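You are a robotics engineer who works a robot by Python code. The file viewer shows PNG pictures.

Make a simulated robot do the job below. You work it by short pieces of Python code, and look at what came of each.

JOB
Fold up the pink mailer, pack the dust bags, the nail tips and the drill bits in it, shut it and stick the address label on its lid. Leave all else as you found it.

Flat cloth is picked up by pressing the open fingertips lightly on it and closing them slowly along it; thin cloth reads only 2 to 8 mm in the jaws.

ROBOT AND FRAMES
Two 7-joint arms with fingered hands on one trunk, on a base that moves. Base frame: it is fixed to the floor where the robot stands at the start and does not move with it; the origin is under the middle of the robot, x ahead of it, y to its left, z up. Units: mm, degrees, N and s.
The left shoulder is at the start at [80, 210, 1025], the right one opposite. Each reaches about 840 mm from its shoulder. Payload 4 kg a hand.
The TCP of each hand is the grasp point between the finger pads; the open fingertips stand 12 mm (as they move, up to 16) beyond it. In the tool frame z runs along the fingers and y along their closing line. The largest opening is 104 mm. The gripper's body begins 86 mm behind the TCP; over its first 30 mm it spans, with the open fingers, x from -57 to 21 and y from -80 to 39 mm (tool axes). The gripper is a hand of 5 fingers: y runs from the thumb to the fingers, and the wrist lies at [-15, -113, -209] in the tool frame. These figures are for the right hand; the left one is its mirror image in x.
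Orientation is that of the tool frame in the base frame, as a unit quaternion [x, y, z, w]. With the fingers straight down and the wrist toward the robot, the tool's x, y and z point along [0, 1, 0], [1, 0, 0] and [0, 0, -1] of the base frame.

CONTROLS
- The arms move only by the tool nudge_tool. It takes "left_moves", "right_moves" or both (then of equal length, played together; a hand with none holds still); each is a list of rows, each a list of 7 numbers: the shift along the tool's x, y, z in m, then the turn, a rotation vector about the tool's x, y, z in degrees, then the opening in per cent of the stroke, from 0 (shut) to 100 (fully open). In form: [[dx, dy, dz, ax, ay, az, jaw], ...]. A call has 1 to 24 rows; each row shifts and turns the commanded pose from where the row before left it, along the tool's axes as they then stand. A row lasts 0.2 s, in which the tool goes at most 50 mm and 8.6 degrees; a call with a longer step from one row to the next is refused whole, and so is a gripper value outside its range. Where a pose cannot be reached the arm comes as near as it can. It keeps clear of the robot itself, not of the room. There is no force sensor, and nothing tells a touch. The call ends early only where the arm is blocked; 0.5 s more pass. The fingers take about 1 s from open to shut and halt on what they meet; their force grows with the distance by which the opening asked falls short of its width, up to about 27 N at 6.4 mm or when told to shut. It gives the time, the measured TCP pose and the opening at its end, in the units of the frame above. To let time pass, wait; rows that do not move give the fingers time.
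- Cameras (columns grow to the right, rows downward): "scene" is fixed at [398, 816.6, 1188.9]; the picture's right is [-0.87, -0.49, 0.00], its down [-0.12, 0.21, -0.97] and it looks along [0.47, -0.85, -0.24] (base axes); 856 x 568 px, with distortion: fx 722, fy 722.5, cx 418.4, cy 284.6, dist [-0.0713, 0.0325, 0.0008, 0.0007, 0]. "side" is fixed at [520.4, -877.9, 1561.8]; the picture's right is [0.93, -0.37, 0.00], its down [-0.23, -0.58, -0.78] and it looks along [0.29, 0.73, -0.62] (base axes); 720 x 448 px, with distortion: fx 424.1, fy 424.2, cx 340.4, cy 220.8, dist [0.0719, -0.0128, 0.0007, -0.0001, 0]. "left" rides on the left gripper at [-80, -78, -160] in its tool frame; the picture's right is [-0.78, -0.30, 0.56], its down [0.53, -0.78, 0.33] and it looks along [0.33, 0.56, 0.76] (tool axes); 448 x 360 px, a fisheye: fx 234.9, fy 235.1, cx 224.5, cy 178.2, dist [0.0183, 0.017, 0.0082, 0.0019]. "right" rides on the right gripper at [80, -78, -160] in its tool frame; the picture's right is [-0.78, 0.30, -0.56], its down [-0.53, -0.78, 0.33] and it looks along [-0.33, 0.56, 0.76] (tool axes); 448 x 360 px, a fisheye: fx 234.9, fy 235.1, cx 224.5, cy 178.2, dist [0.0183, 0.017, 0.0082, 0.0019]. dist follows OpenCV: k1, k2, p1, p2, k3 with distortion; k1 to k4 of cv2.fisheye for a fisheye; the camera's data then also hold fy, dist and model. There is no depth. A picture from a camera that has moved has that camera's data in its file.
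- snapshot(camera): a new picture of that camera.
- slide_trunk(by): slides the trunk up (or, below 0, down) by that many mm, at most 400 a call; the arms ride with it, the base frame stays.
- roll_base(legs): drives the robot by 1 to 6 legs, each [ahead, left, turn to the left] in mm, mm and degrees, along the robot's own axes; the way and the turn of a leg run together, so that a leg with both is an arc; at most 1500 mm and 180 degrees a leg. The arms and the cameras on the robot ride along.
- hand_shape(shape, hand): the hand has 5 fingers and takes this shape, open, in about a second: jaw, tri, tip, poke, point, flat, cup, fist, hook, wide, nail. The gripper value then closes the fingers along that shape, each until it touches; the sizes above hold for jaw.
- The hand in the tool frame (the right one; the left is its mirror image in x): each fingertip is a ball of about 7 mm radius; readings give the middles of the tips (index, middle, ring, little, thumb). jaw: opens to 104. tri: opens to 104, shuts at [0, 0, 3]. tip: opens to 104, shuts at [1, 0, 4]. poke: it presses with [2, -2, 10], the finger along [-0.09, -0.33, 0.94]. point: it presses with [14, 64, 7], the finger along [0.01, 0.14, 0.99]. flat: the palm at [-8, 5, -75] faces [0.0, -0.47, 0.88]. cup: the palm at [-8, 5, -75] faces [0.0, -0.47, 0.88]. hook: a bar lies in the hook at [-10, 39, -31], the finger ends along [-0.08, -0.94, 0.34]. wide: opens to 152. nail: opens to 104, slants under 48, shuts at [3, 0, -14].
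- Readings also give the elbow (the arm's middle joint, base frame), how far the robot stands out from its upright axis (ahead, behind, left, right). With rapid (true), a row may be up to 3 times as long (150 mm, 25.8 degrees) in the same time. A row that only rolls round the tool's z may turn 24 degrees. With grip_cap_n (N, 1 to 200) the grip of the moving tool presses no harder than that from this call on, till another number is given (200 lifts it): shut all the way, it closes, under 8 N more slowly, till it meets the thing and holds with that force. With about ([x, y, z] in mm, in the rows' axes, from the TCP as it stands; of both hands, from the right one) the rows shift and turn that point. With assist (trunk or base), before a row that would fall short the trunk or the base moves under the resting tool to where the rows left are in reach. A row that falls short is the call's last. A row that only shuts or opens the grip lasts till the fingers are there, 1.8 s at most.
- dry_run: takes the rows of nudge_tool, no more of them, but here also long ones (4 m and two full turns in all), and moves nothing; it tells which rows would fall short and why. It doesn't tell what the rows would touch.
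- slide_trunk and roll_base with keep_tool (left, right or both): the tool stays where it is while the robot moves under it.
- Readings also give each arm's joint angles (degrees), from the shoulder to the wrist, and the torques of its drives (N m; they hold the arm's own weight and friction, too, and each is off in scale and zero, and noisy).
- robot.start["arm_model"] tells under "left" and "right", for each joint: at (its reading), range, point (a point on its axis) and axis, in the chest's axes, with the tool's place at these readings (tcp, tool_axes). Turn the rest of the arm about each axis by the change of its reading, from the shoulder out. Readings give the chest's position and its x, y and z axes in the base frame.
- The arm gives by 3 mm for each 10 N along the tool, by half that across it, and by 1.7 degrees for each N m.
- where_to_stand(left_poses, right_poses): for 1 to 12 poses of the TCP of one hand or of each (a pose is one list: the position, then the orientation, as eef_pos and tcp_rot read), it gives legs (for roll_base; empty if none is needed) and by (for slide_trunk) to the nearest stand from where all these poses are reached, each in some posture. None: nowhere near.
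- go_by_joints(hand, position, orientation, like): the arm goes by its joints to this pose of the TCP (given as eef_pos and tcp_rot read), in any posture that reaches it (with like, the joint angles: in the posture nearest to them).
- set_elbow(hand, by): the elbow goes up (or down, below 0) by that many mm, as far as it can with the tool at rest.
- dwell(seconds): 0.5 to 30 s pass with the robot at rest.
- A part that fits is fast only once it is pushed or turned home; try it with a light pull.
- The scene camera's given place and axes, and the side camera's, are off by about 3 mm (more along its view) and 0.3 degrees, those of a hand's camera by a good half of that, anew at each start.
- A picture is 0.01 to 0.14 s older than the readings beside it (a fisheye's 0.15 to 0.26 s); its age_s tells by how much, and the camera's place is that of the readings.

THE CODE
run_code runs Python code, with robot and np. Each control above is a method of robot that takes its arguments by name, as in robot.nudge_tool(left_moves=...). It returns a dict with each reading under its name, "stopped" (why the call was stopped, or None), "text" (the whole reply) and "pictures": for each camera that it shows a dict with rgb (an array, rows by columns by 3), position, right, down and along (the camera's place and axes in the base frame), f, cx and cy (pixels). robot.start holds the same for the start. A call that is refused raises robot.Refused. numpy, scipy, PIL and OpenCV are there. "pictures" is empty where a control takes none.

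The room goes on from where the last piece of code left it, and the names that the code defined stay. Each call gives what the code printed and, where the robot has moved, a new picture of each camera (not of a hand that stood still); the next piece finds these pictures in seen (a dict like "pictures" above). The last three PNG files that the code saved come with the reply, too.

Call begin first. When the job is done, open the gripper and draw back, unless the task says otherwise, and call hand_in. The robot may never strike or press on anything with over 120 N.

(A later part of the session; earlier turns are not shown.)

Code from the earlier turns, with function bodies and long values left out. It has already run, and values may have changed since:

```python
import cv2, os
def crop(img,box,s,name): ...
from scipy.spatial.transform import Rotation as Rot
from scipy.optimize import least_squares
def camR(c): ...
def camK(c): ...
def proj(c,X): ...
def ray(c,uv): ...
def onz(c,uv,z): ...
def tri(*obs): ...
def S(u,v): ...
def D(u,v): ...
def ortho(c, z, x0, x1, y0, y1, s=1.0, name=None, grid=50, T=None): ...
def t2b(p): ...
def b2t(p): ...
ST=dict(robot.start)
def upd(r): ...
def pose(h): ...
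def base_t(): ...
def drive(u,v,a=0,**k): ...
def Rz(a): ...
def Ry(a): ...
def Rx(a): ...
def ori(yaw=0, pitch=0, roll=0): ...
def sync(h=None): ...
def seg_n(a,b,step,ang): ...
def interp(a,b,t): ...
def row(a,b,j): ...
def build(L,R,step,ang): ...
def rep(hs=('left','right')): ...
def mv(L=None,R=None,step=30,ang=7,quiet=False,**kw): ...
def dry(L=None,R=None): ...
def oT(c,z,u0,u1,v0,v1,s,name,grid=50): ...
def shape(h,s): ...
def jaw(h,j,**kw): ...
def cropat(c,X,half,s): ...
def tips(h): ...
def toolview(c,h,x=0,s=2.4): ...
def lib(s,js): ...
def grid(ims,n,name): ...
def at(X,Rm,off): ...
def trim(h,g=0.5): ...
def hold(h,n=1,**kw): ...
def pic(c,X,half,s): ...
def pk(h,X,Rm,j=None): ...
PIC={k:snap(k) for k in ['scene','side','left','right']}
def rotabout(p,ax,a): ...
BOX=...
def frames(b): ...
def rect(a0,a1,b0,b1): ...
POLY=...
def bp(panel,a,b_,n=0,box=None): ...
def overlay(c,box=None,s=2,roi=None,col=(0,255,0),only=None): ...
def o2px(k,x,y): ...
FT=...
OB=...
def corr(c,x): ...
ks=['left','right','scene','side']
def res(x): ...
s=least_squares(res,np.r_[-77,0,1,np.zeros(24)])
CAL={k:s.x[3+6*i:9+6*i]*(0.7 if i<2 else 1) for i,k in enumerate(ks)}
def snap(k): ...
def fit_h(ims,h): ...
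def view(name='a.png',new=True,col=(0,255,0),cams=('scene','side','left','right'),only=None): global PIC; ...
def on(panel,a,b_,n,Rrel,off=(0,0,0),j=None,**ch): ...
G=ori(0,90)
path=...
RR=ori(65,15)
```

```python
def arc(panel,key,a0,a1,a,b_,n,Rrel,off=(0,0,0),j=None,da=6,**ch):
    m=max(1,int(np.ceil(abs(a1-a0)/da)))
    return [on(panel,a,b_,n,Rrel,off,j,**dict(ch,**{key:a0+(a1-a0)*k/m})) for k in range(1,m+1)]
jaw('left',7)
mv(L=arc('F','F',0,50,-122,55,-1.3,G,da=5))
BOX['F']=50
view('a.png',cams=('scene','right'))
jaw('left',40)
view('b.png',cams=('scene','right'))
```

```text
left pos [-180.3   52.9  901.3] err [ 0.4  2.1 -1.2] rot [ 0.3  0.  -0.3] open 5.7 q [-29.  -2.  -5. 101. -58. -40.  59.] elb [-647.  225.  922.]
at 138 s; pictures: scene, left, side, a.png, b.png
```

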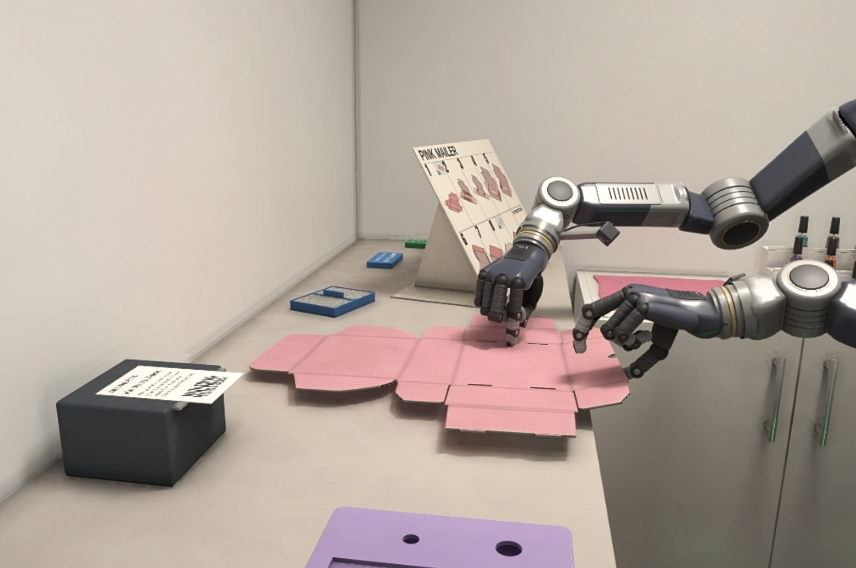

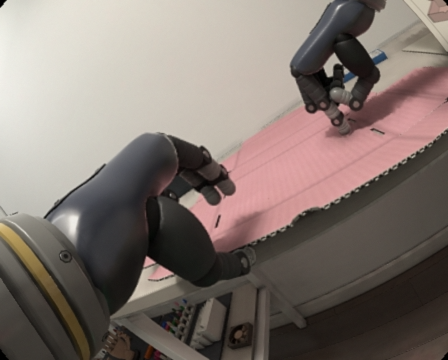

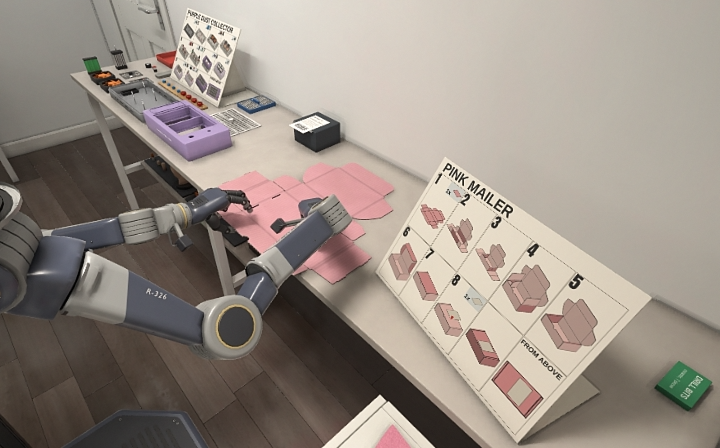

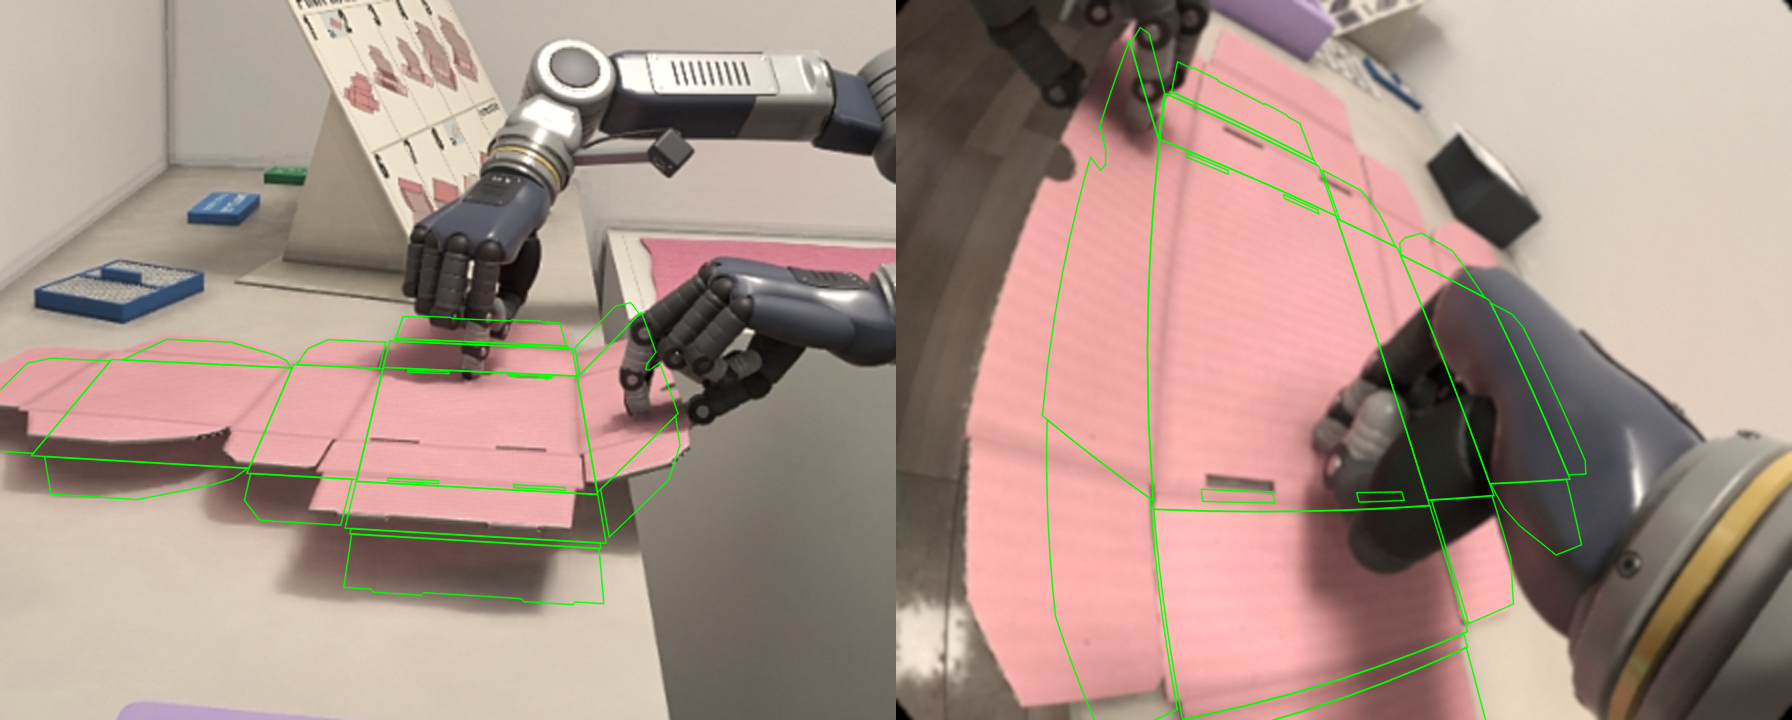

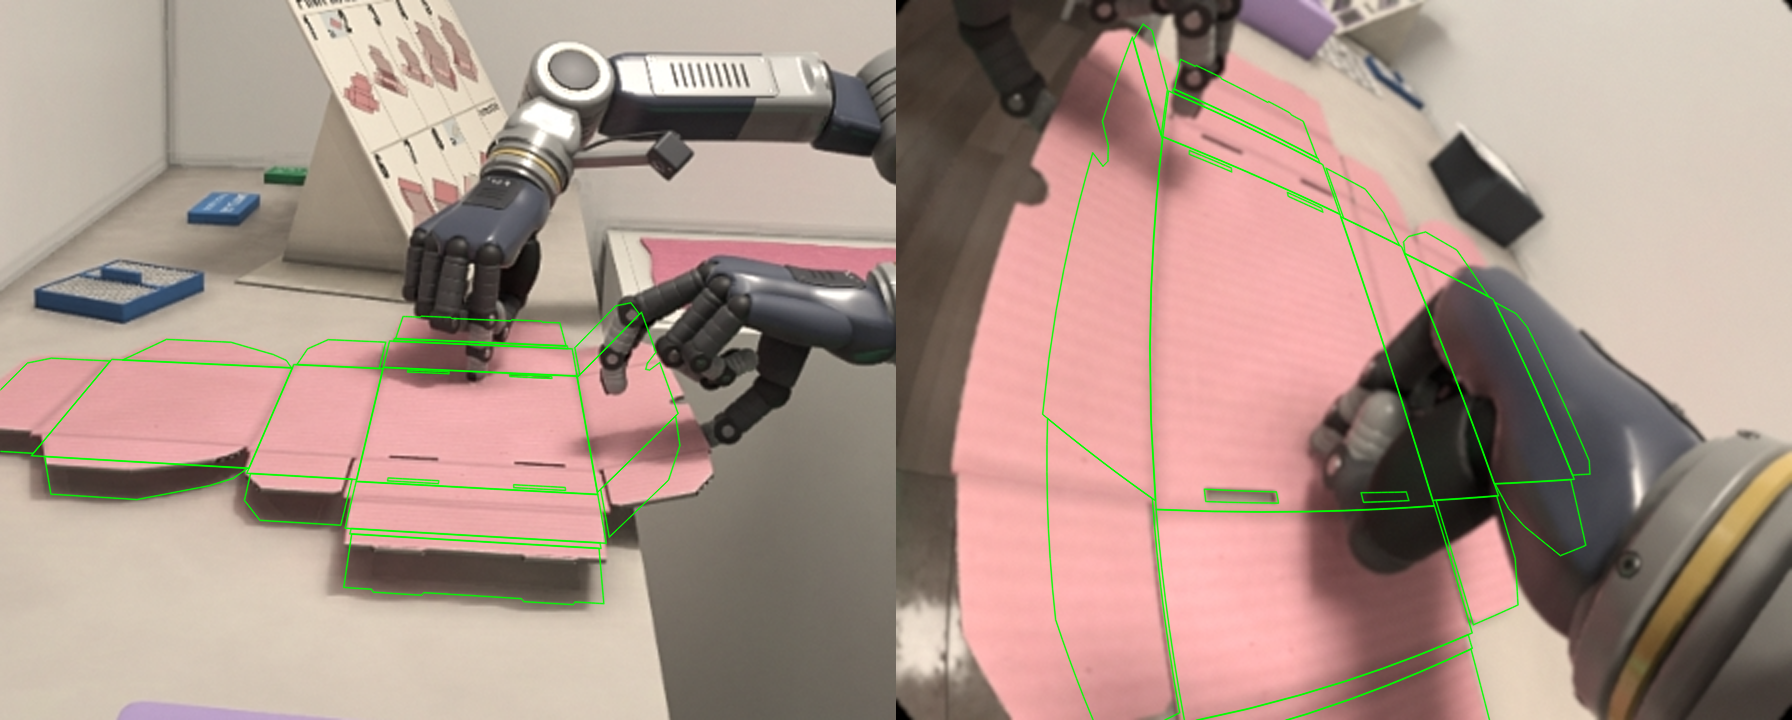

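```python
BOX['F']=0
mv(L=arc('F','F',50,0,-122,55,-1.3,G,da=7,j=30))
mv(R=pk('right',bp('base',0,-80,50),RR),quiet=True)
shape('right','point')
PT={'left':np.array([-13.4,63,0.3]),'right':np.array([13.4,63,0.3])}
def pt(h,X,Rm,j=None): return (at(X,Rm,PT[h]),Rm,j)
RR=ori(80,10)
mv(R=pt('right',bp('base',0,0,40),RR),L=on('F',-122,42,-1.3,G))
print(ST['right_fingertips'])
view()
```

```text
left pos [-197.4   51.6  861.5] err [ 0.8  1.1 -0.9] rot [ 0.2 -0.1  0.1] open 31.8 q [ -34.    6.   -2.   45. -152.  -83.  152.] elb [-608.  200.  921.]
right point 0.0 [[13.7, 60.5, 1.8], [-9.4, -7.2, -54.6], [-25.2, -10.4, -56.3], [-38.0, -11.4, -60.4], [17.7, 33.5, -25.2]]
left pos [-197.2   35.9  863.6] err [ 0.8 -1.5  1.2] rot [0.2 0.1 0.3] open 31.8 q [ -35.    8.   -3.   43. -150.  -84.  151.] elb [-605.  196.  923.]
right pos [-71.1 -66.8 893.2] err [ 1.6 -1.3  0.1] rot [ 0.3 -0.  -0.2] open 0.0 q [ 17.  63. -53.  38.  90. -72. -75.] elb [-374. -298. 1073.]
[[12.7, 59.0, 2.8], [-10.2, -6.9, -57.0], [-24.9, -8.7, -62.2], [-37.1, -9.6, -67.6], [17.2, 30.8, -27.3]]
at 144 s; pictures: scene, right, left, side, a.png
```

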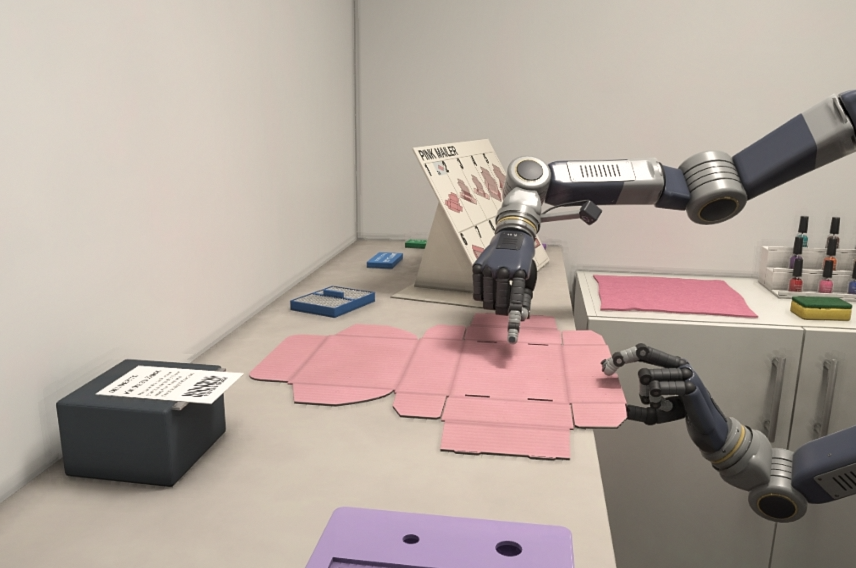

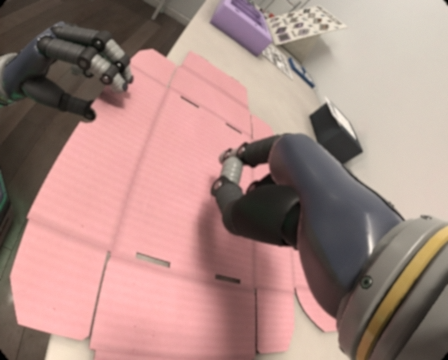

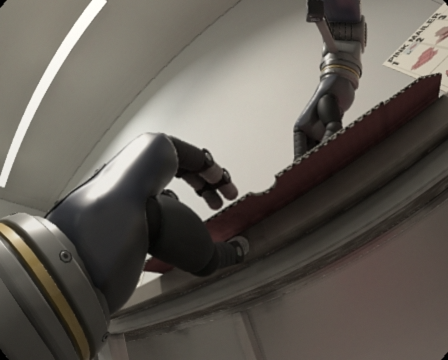

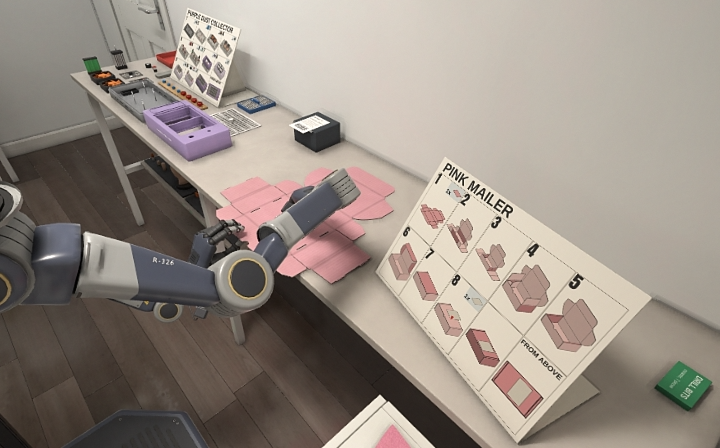

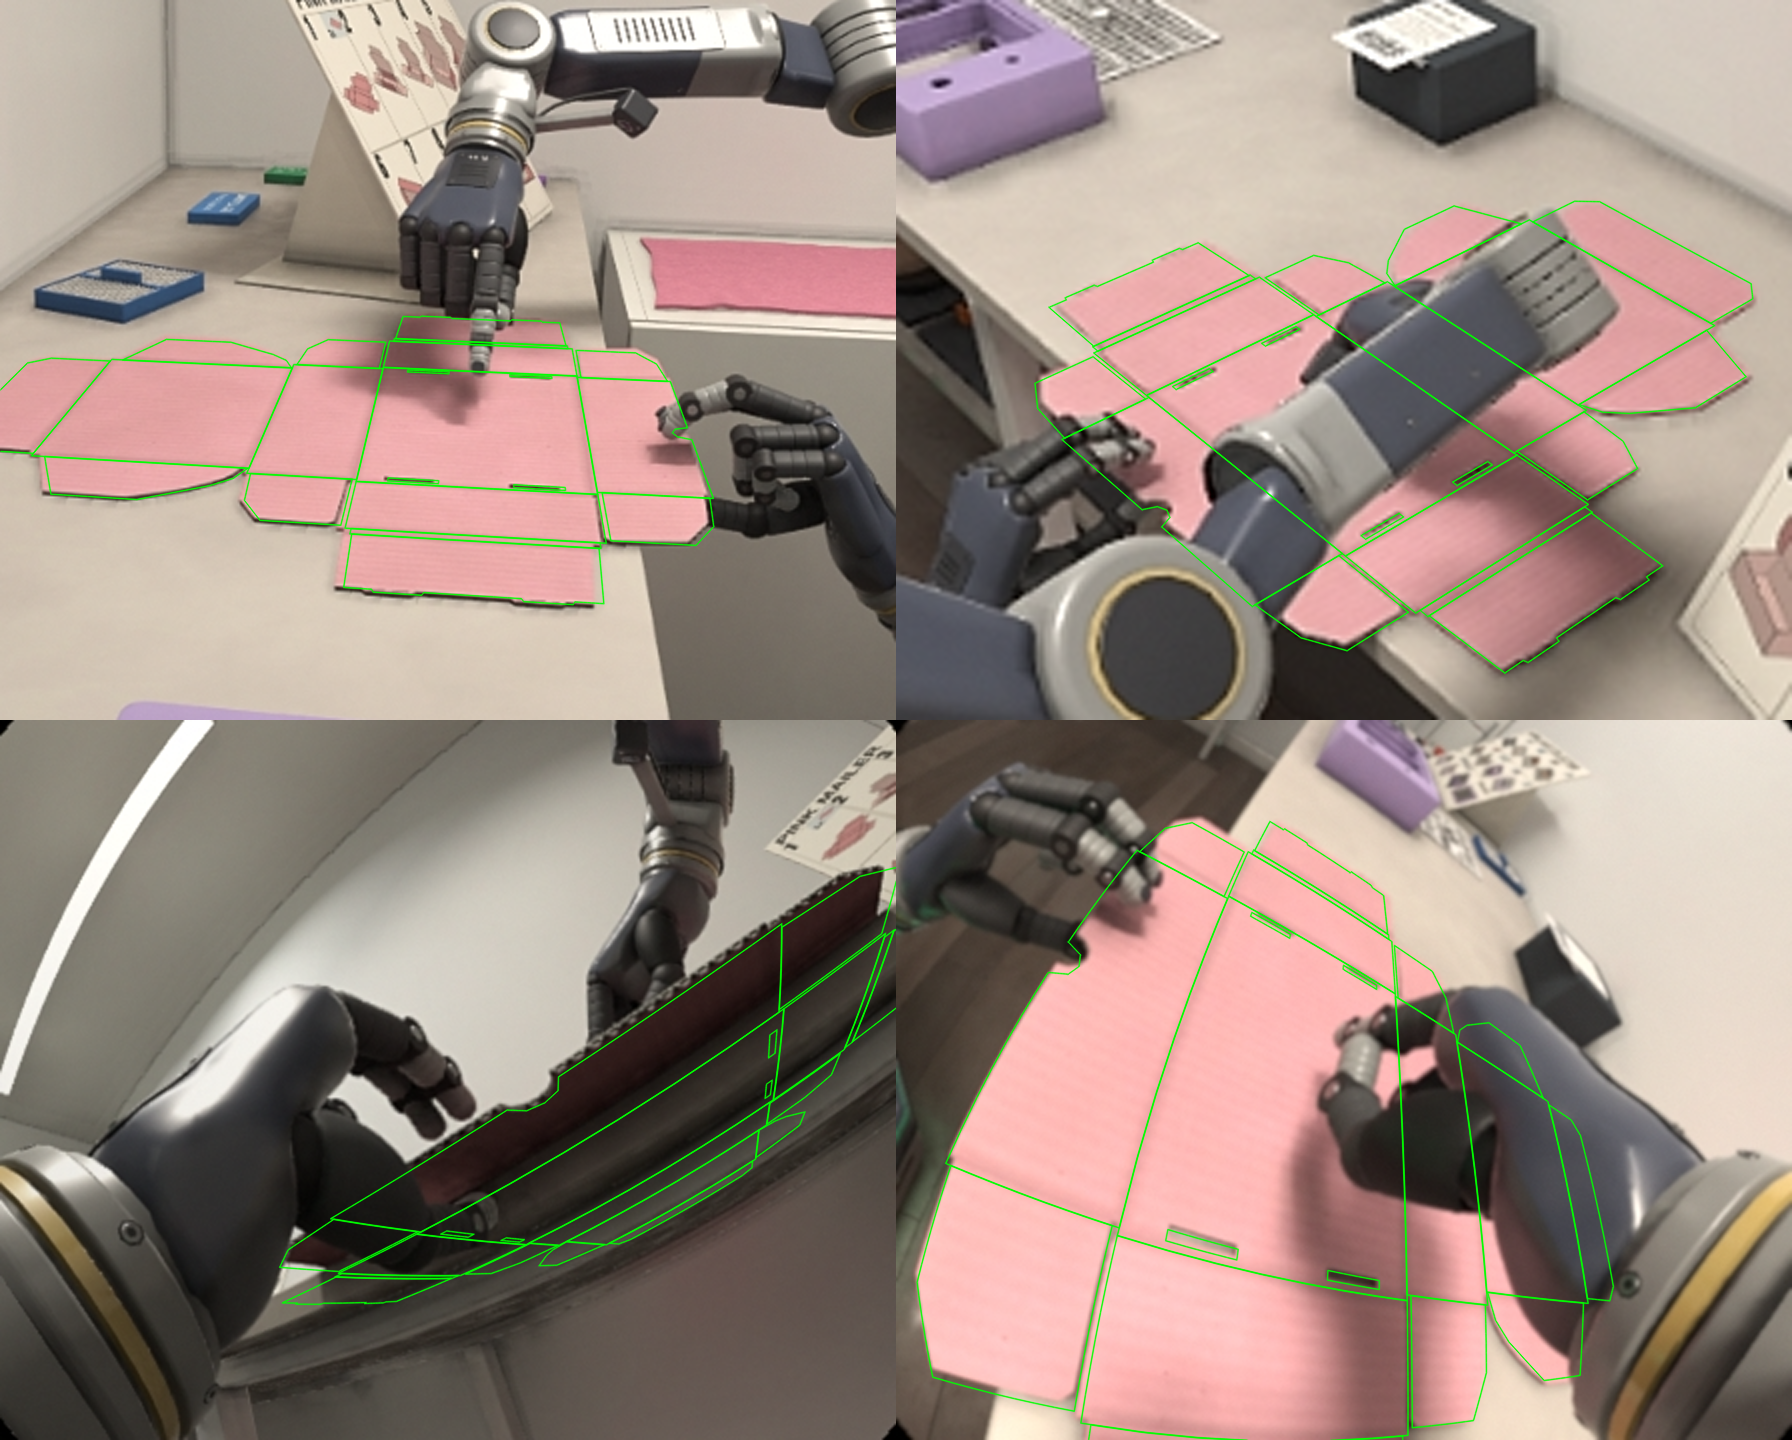

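```python
BOX.update(u=-73.3,v=-1,yaw=0.6)
PT={'left':np.array([-13,60,2.]),'right':np.array([13,60,2.])}
RR=ori(80,0)
mv(R=pt('right',bp('base',0,0,15),RR),quiet=True)
mv(R=pt('right',bp('base',0,0,1),RR),step=5); print(tips('right')[0],ST['right_fingertips'][0],ST['right_joint torques'])
jaw('left',7)
mv(L=arc('F','F',0,60,-122,42,-1.3,G,da=5)); print(tips('right')[0],ST['right_fingertips'][0],ST['right_joint torques'])
BOX['F']=60
view('a.png',cams=('scene','right'))
jaw('left',45)
view('b.png',cams=('scene','right'))
```

```text
right pos [-69.5 -63.1 868.4] err [ 1.4 -0.8  1.7] rot [ 0.6 -0.  -0. ] open 0.0 q [ 11.  65. -56.  33.  84. -71. -71.] elb [-360. -280. 1087.]
[-72.5  -1.7 867.2] [13.6, 60.0, 1.8] [-1.02, 11.65, 1.52, 2.94, 0.41, 0.2, -0.01]
left pos [-172.8   40.1  906.9] err [-1.8  0.2 -0.9] rot [ 0.  -0.2 -0.4] open 7.8 q [-28.   6.  -5. 102. -39. -52.  42.] elb [-612.  209.  924.]
[-66.6   3.3 874.7] [12.6, 64.0, -0.1] [-1.02, 8.46, -0.27, 2.46, -0.47, -1.0, -0.11]
at 152 s; pictures: scene, right, left, side, a.png, b.png
```

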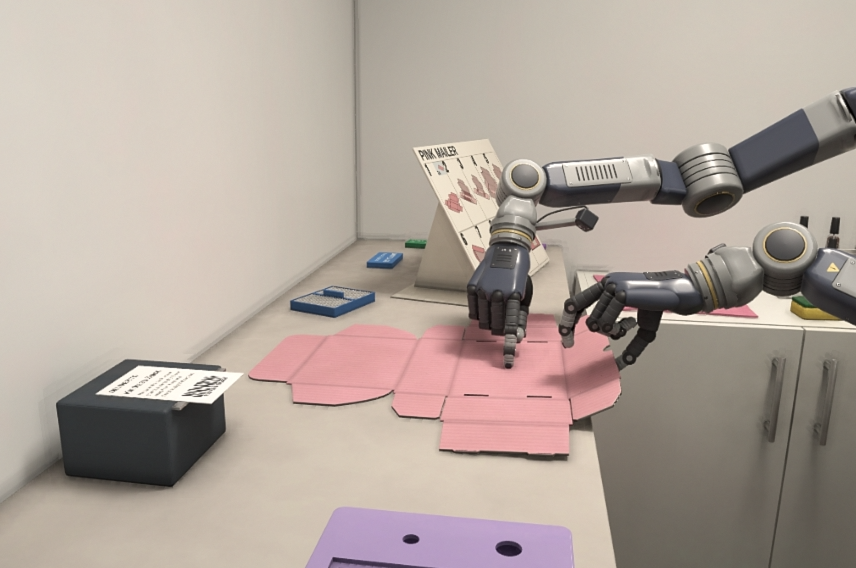

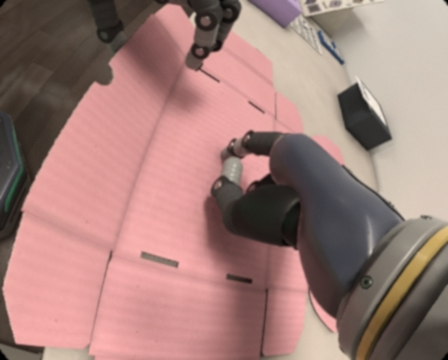

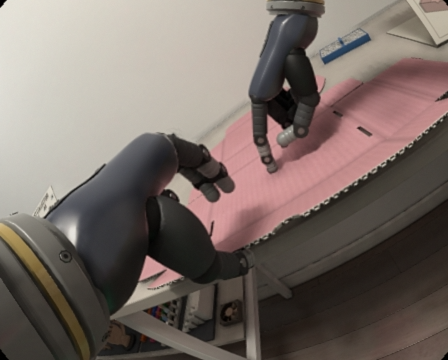

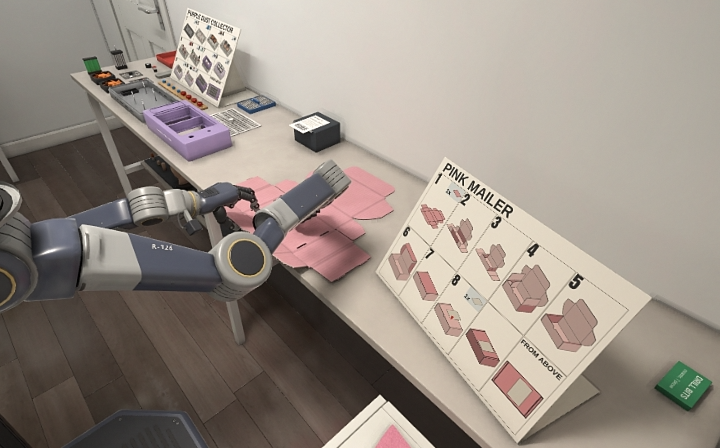

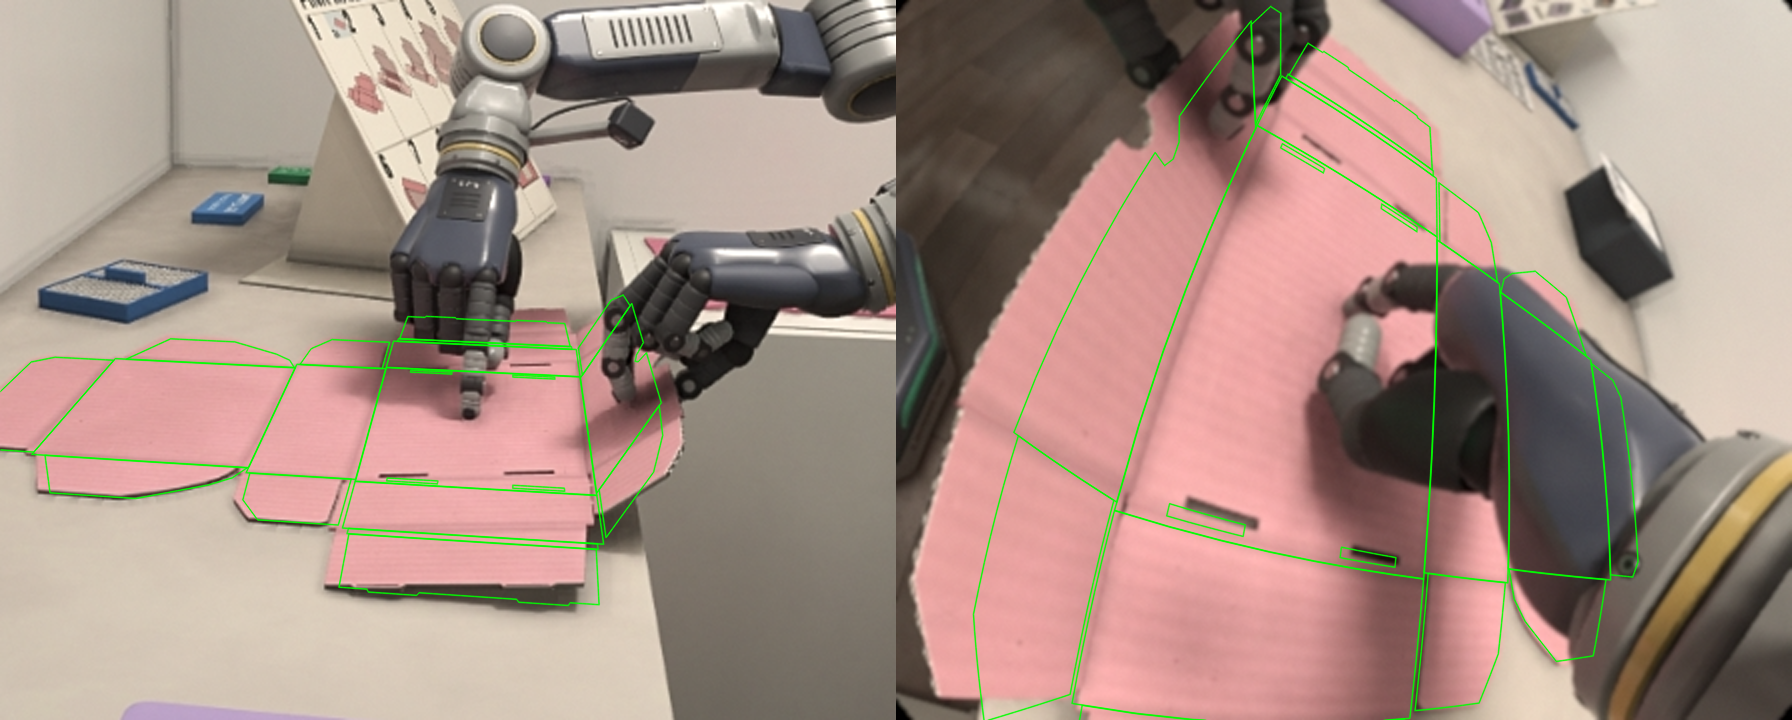

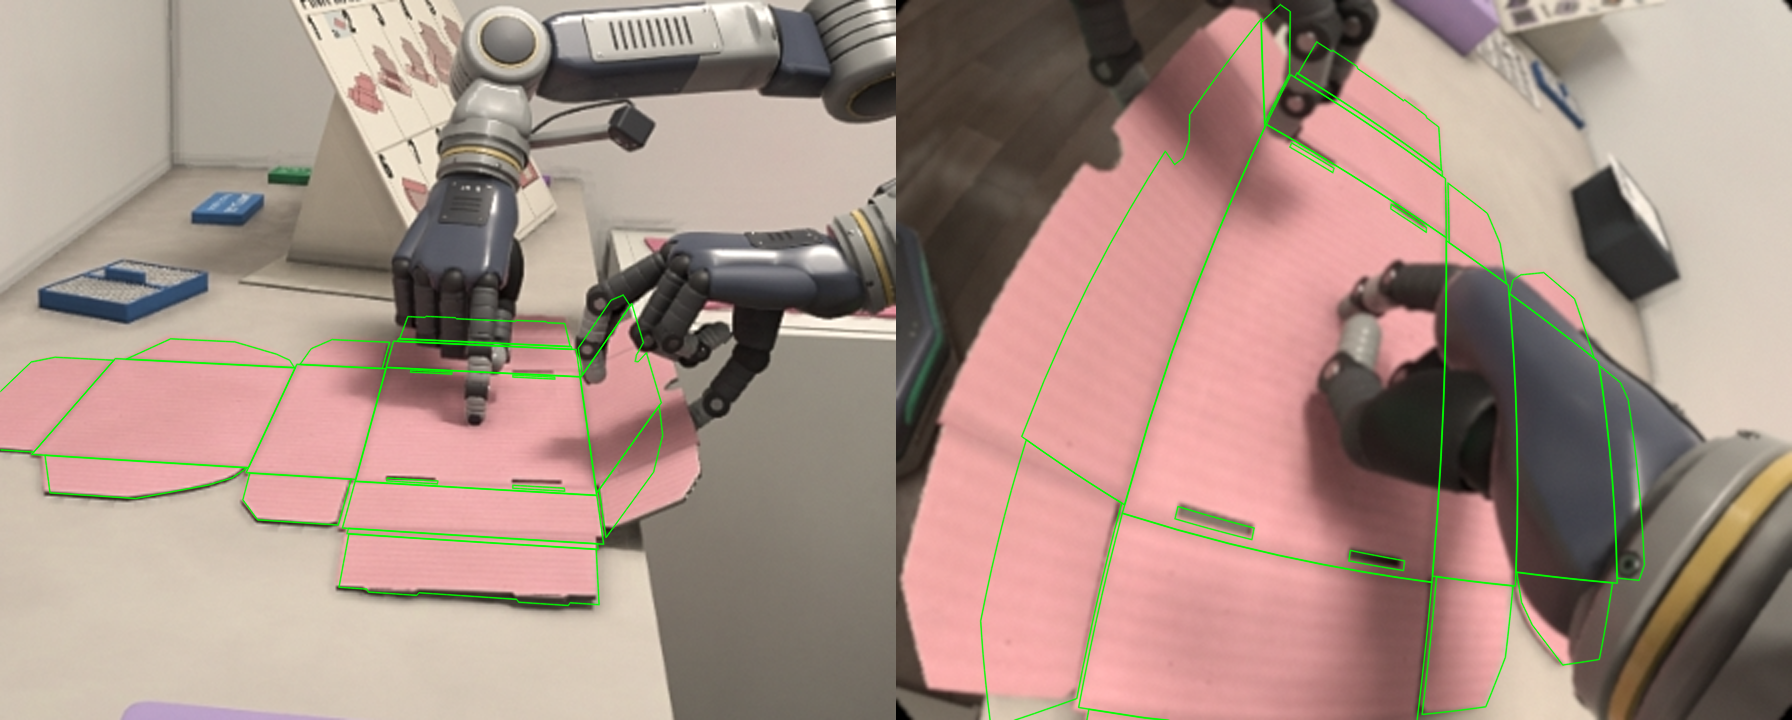

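```python
mv(R=pt('right',bp('base',0,0,-9),RR),step=3); print(tips('right')[0],ST['right_fingertips'][0],ST['right_joint torques'])
jaw('left',7)
print(tips('right')[0],ST['right_fingertips'][0],ST['right_joint torques'],ST['left_fingertips'])
mv(L=arc('F','F',60,100,-120,42,-1.3,G,da=5)); print(tips('right')[0],ST['right_fingertips'][0],ST['right_joint torques'],ST['left_fingertips'],ST['left_joint torques'])
BOX['F']=100
view('a.png',cams=('scene','right'))
jaw('left',70)
view('b.png',cams=('scene','right'))
```

```text
right pos [-67.6 -62.4 863.7] err [ 3.4 -0.   7. ] rot [ 1.9 -0.4 -0.3] open 0.0 q [ 11.  65. -55.  32.  85. -70. -73.] elb [-363. -275. 1082.]
[-69.5   3.6 865.8] [13.8, 64.6, 0.1] [-1.4, 6.79, -1.15, 1.56, -1.06, -0.66, -0.15]
[-69.4   3.4 866.4] [12.7, 63.1, 0.7] [-1.2, 7.82, -1.26, 0.76, -1.17, -0.7, -0.22] [[-8.1, 2.8, 2.3], [11.4, 2.7, 1.3], [24.8, -6.3, -64.3], [36.7, -6.0, -69.3], [-0.4, -10.1, -0.1]]
left pos [-137.1   40.   914.7] err [-0.4 -0.4  1.8] rot [ 0.1 -0.  -0.1] open 5.8 q [-24.  41.   4.  77. -12. -92.  17.] elb [-456.  138.  981.]
[-69.6   4.4 867.4] [13.5, 63.6, 0.0] [-0.67, 7.39, -1.48, 1.06, -1.39, -0.85, -0.16] [[-8.8, 10.8, 4.0], [8.5, 11.6, 4.1], [24.3, -7.3, -56.1], [36.1, -8.3, -62.7], [-0.3, -10.6, 3.1]] [0.87, 12.32, 0.31, 5.0, -0.35, 1.52, 0.0]
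at 158 s; pictures: scene, right, left, side, a.png, b.png
```

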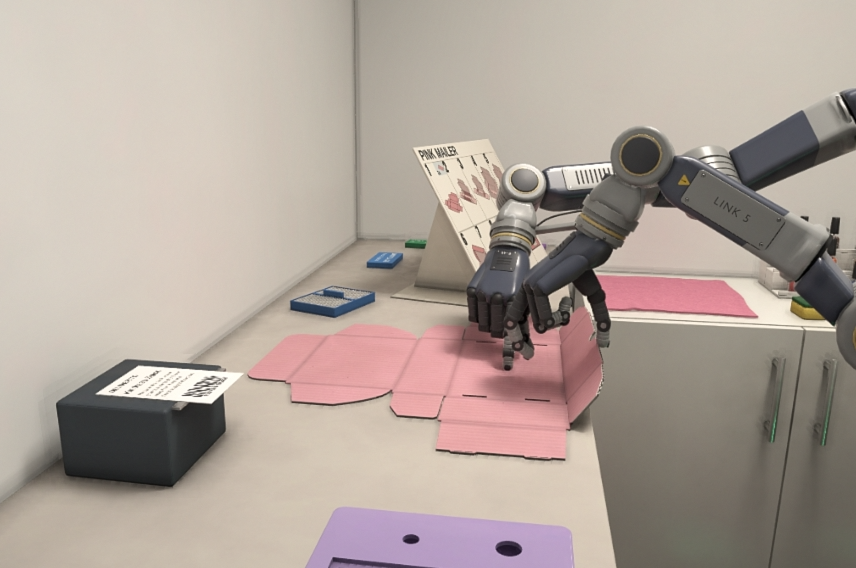

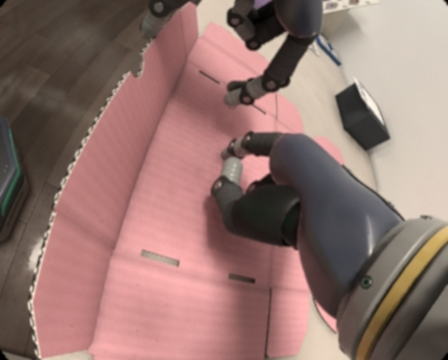

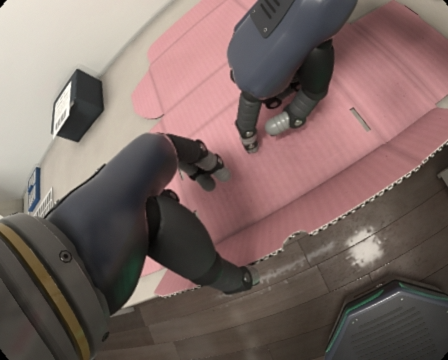

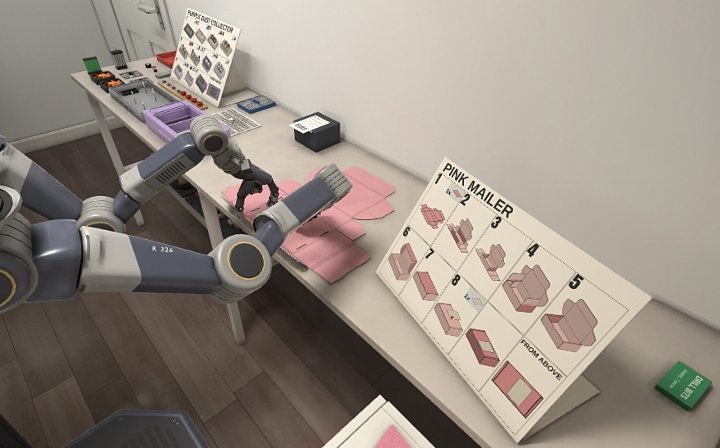

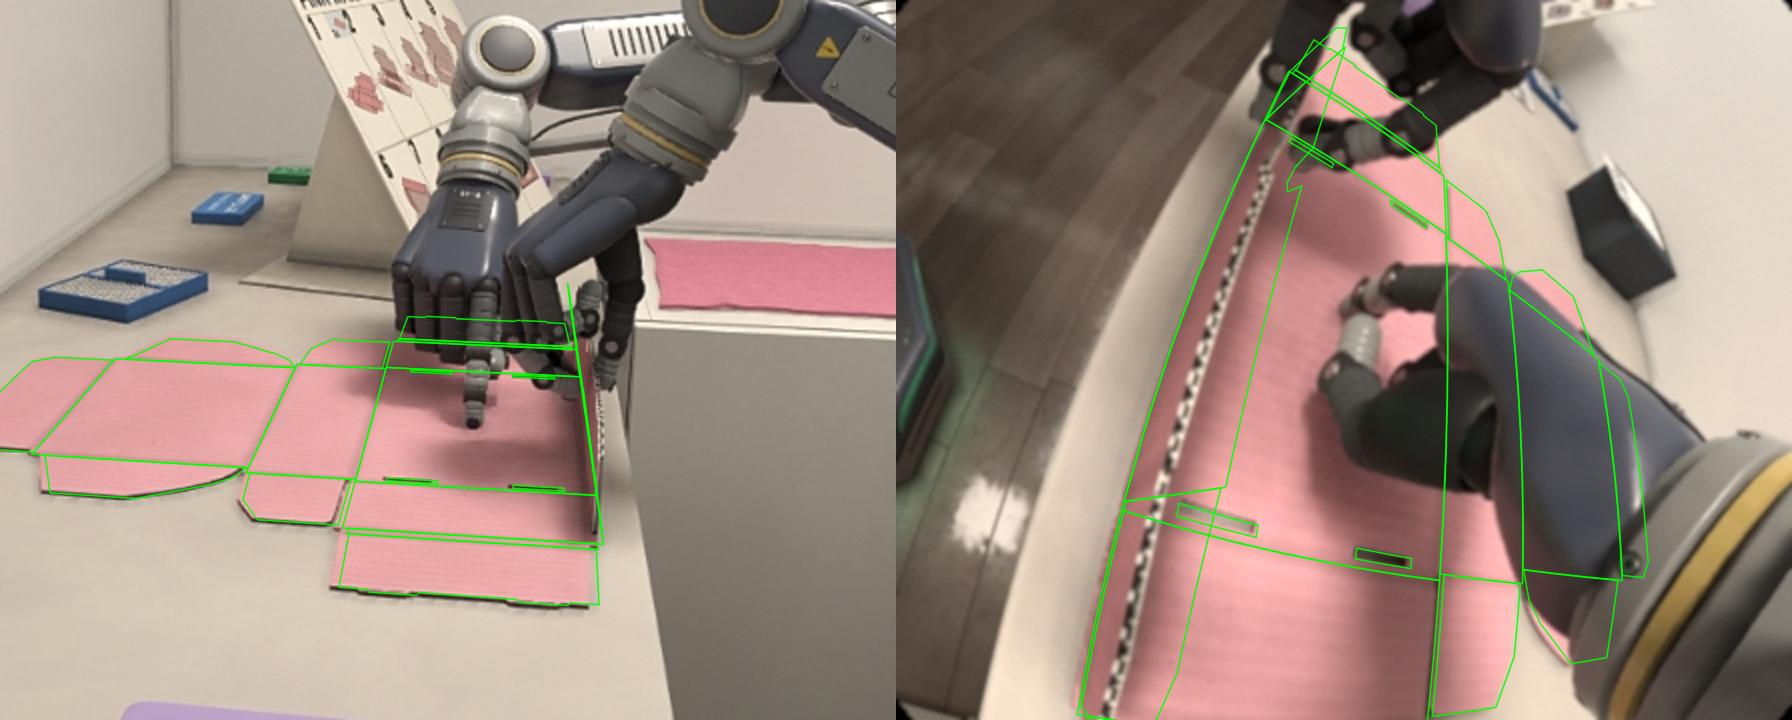

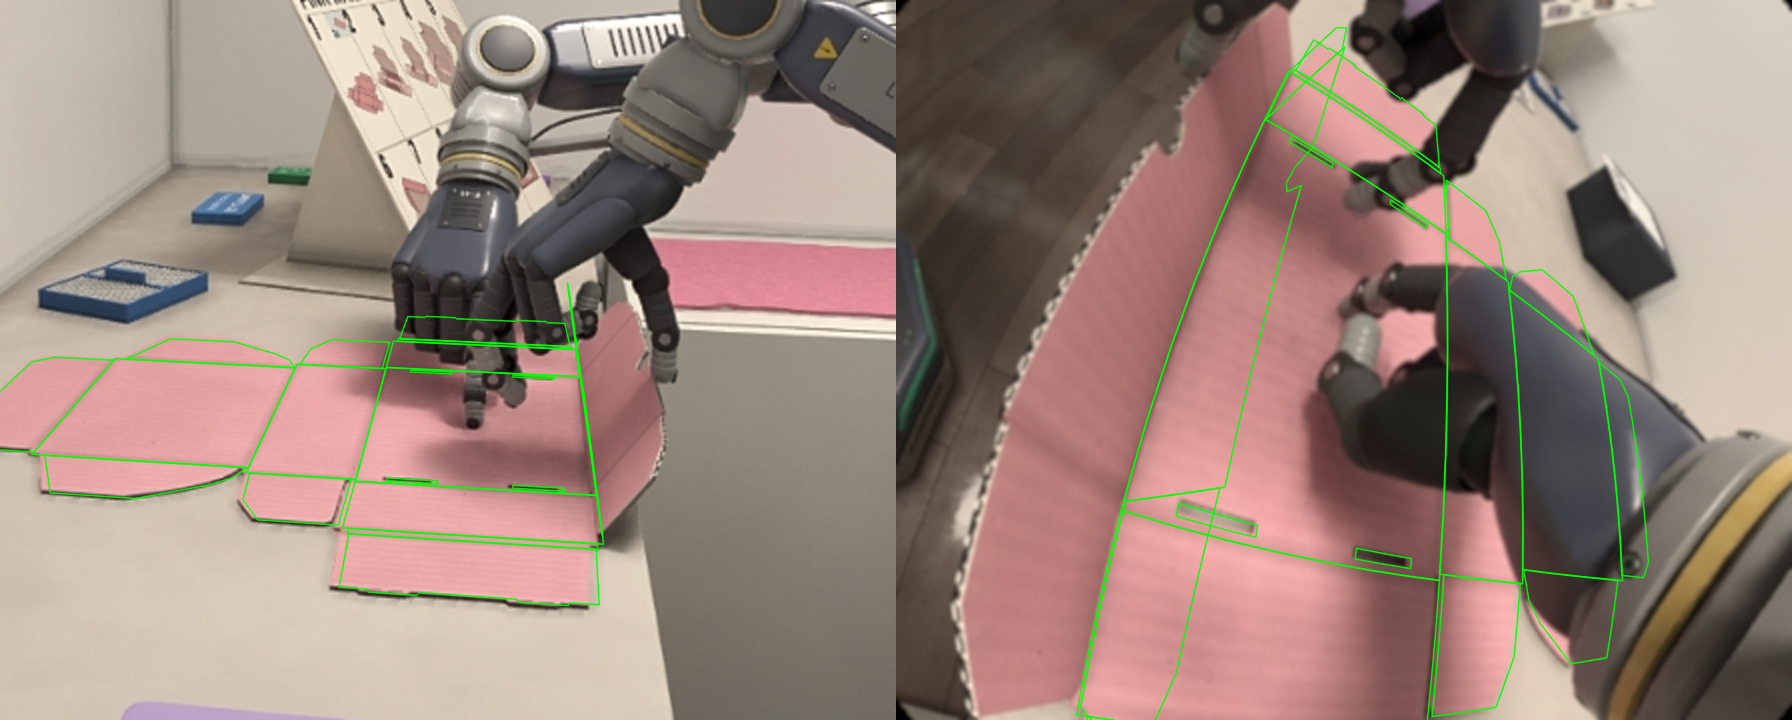

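```python
mv(L=on('F',-120,42,-15,G,j=100,F=100))
PTS=[]
for k,pl in POLY:
    if k=='base' and abs(pl[0][1])<108: continue
    pl=np.array(pl+[pl[0]],float); pts=np.vstack([np.linspace(pl[i],pl[i+1],max(2,int(np.linalg.norm(pl[i+1]-pl[i])/25)+2))[:-1] for i in range(len(pl)-1)])
    PTS.append((k,np.c_[pts,np.zeros(len(pts)),np.ones(len(pts))]))
def masks(c):
    im=cv2.GaussianBlur(c['rgb'],(3,3),0).astype(np.float32); r,g,b=im[...,0],im[...,1],im[...,2]
    t=(r-g)/(r+10); pink=(t>0.17)&(r>60)&(b>g*0.85)&(r>b)
    bg=(t<0.13)&(g>135)&(r>=b)
    return pink.astype(np.float32),bg.astype(np.float32)
def sil(c,b):
    f=frames(b); im=np.zeros(c['rgb'].shape[:2],np.uint8)
    X=np.vstack([(f[k]@p.T).T[:,:3] for k,p in PTS]); uv=np.clip(proj(c,t2b(X)),-2000,3000); i=0
    for k,p in PTS:
        cv2.fillPoly(im,[(uv[i:i+len(p)]*16).astype(np.int32)],255,cv2.LINE_8,4); i+=len(p)
    return im
def fit(keys,cams=ks,steps=(8,4,2,1,0.5),show=True):
    M={k:masks(PIC[k]) for k in cams}; W={k:(M[k][1]-M[k][0]).ravel() for k in cams}
    def cost(b): return sum(float(W[k]@(sil(PIC[k],b).ravel()>0)) for k in cams)
    best=cost(BOX)
    for st in steps:
        for it in range(8):
            ch=False
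            for k in keys:
                d=st*(0.3 if k in('yaw','pitch','roll') else 0.6 if k in('u','v','z') else 1)
                for sg in(1,-1):
                    while True:
                        b=dict(BOX); b[k]+=sg*d; c_=cost(b)
                        if c_<best-1: best=c_; BOX.update(b); ch=True
                        else: break
            if not ch: break
    print({k:round(float(BOX[k]),1) for k in keys})
def grab():
    global PIC; PIC={k:snap(k) for k in ks}
import time
grab(); BOX['F']=50; t=time.time(); fit(['u','v','yaw','F']); print(time.time()-t)
view(new=False)
```

```text
left pos [-149.2   40.7  915.2] err [ 1.   0.5 -0. ] rot [ 0.2 -0.1  0.1] open 96.9 q [-24.  39.   4.  81. -12. -94.  17.] elb [-465.  139.  975.]
{'u': -68.5, 'v': -1.0, 'yaw': 0.3, 'F': 51.0}
0.7062864303588867
at 159 s; pictures: scene, left, side, a.png
```

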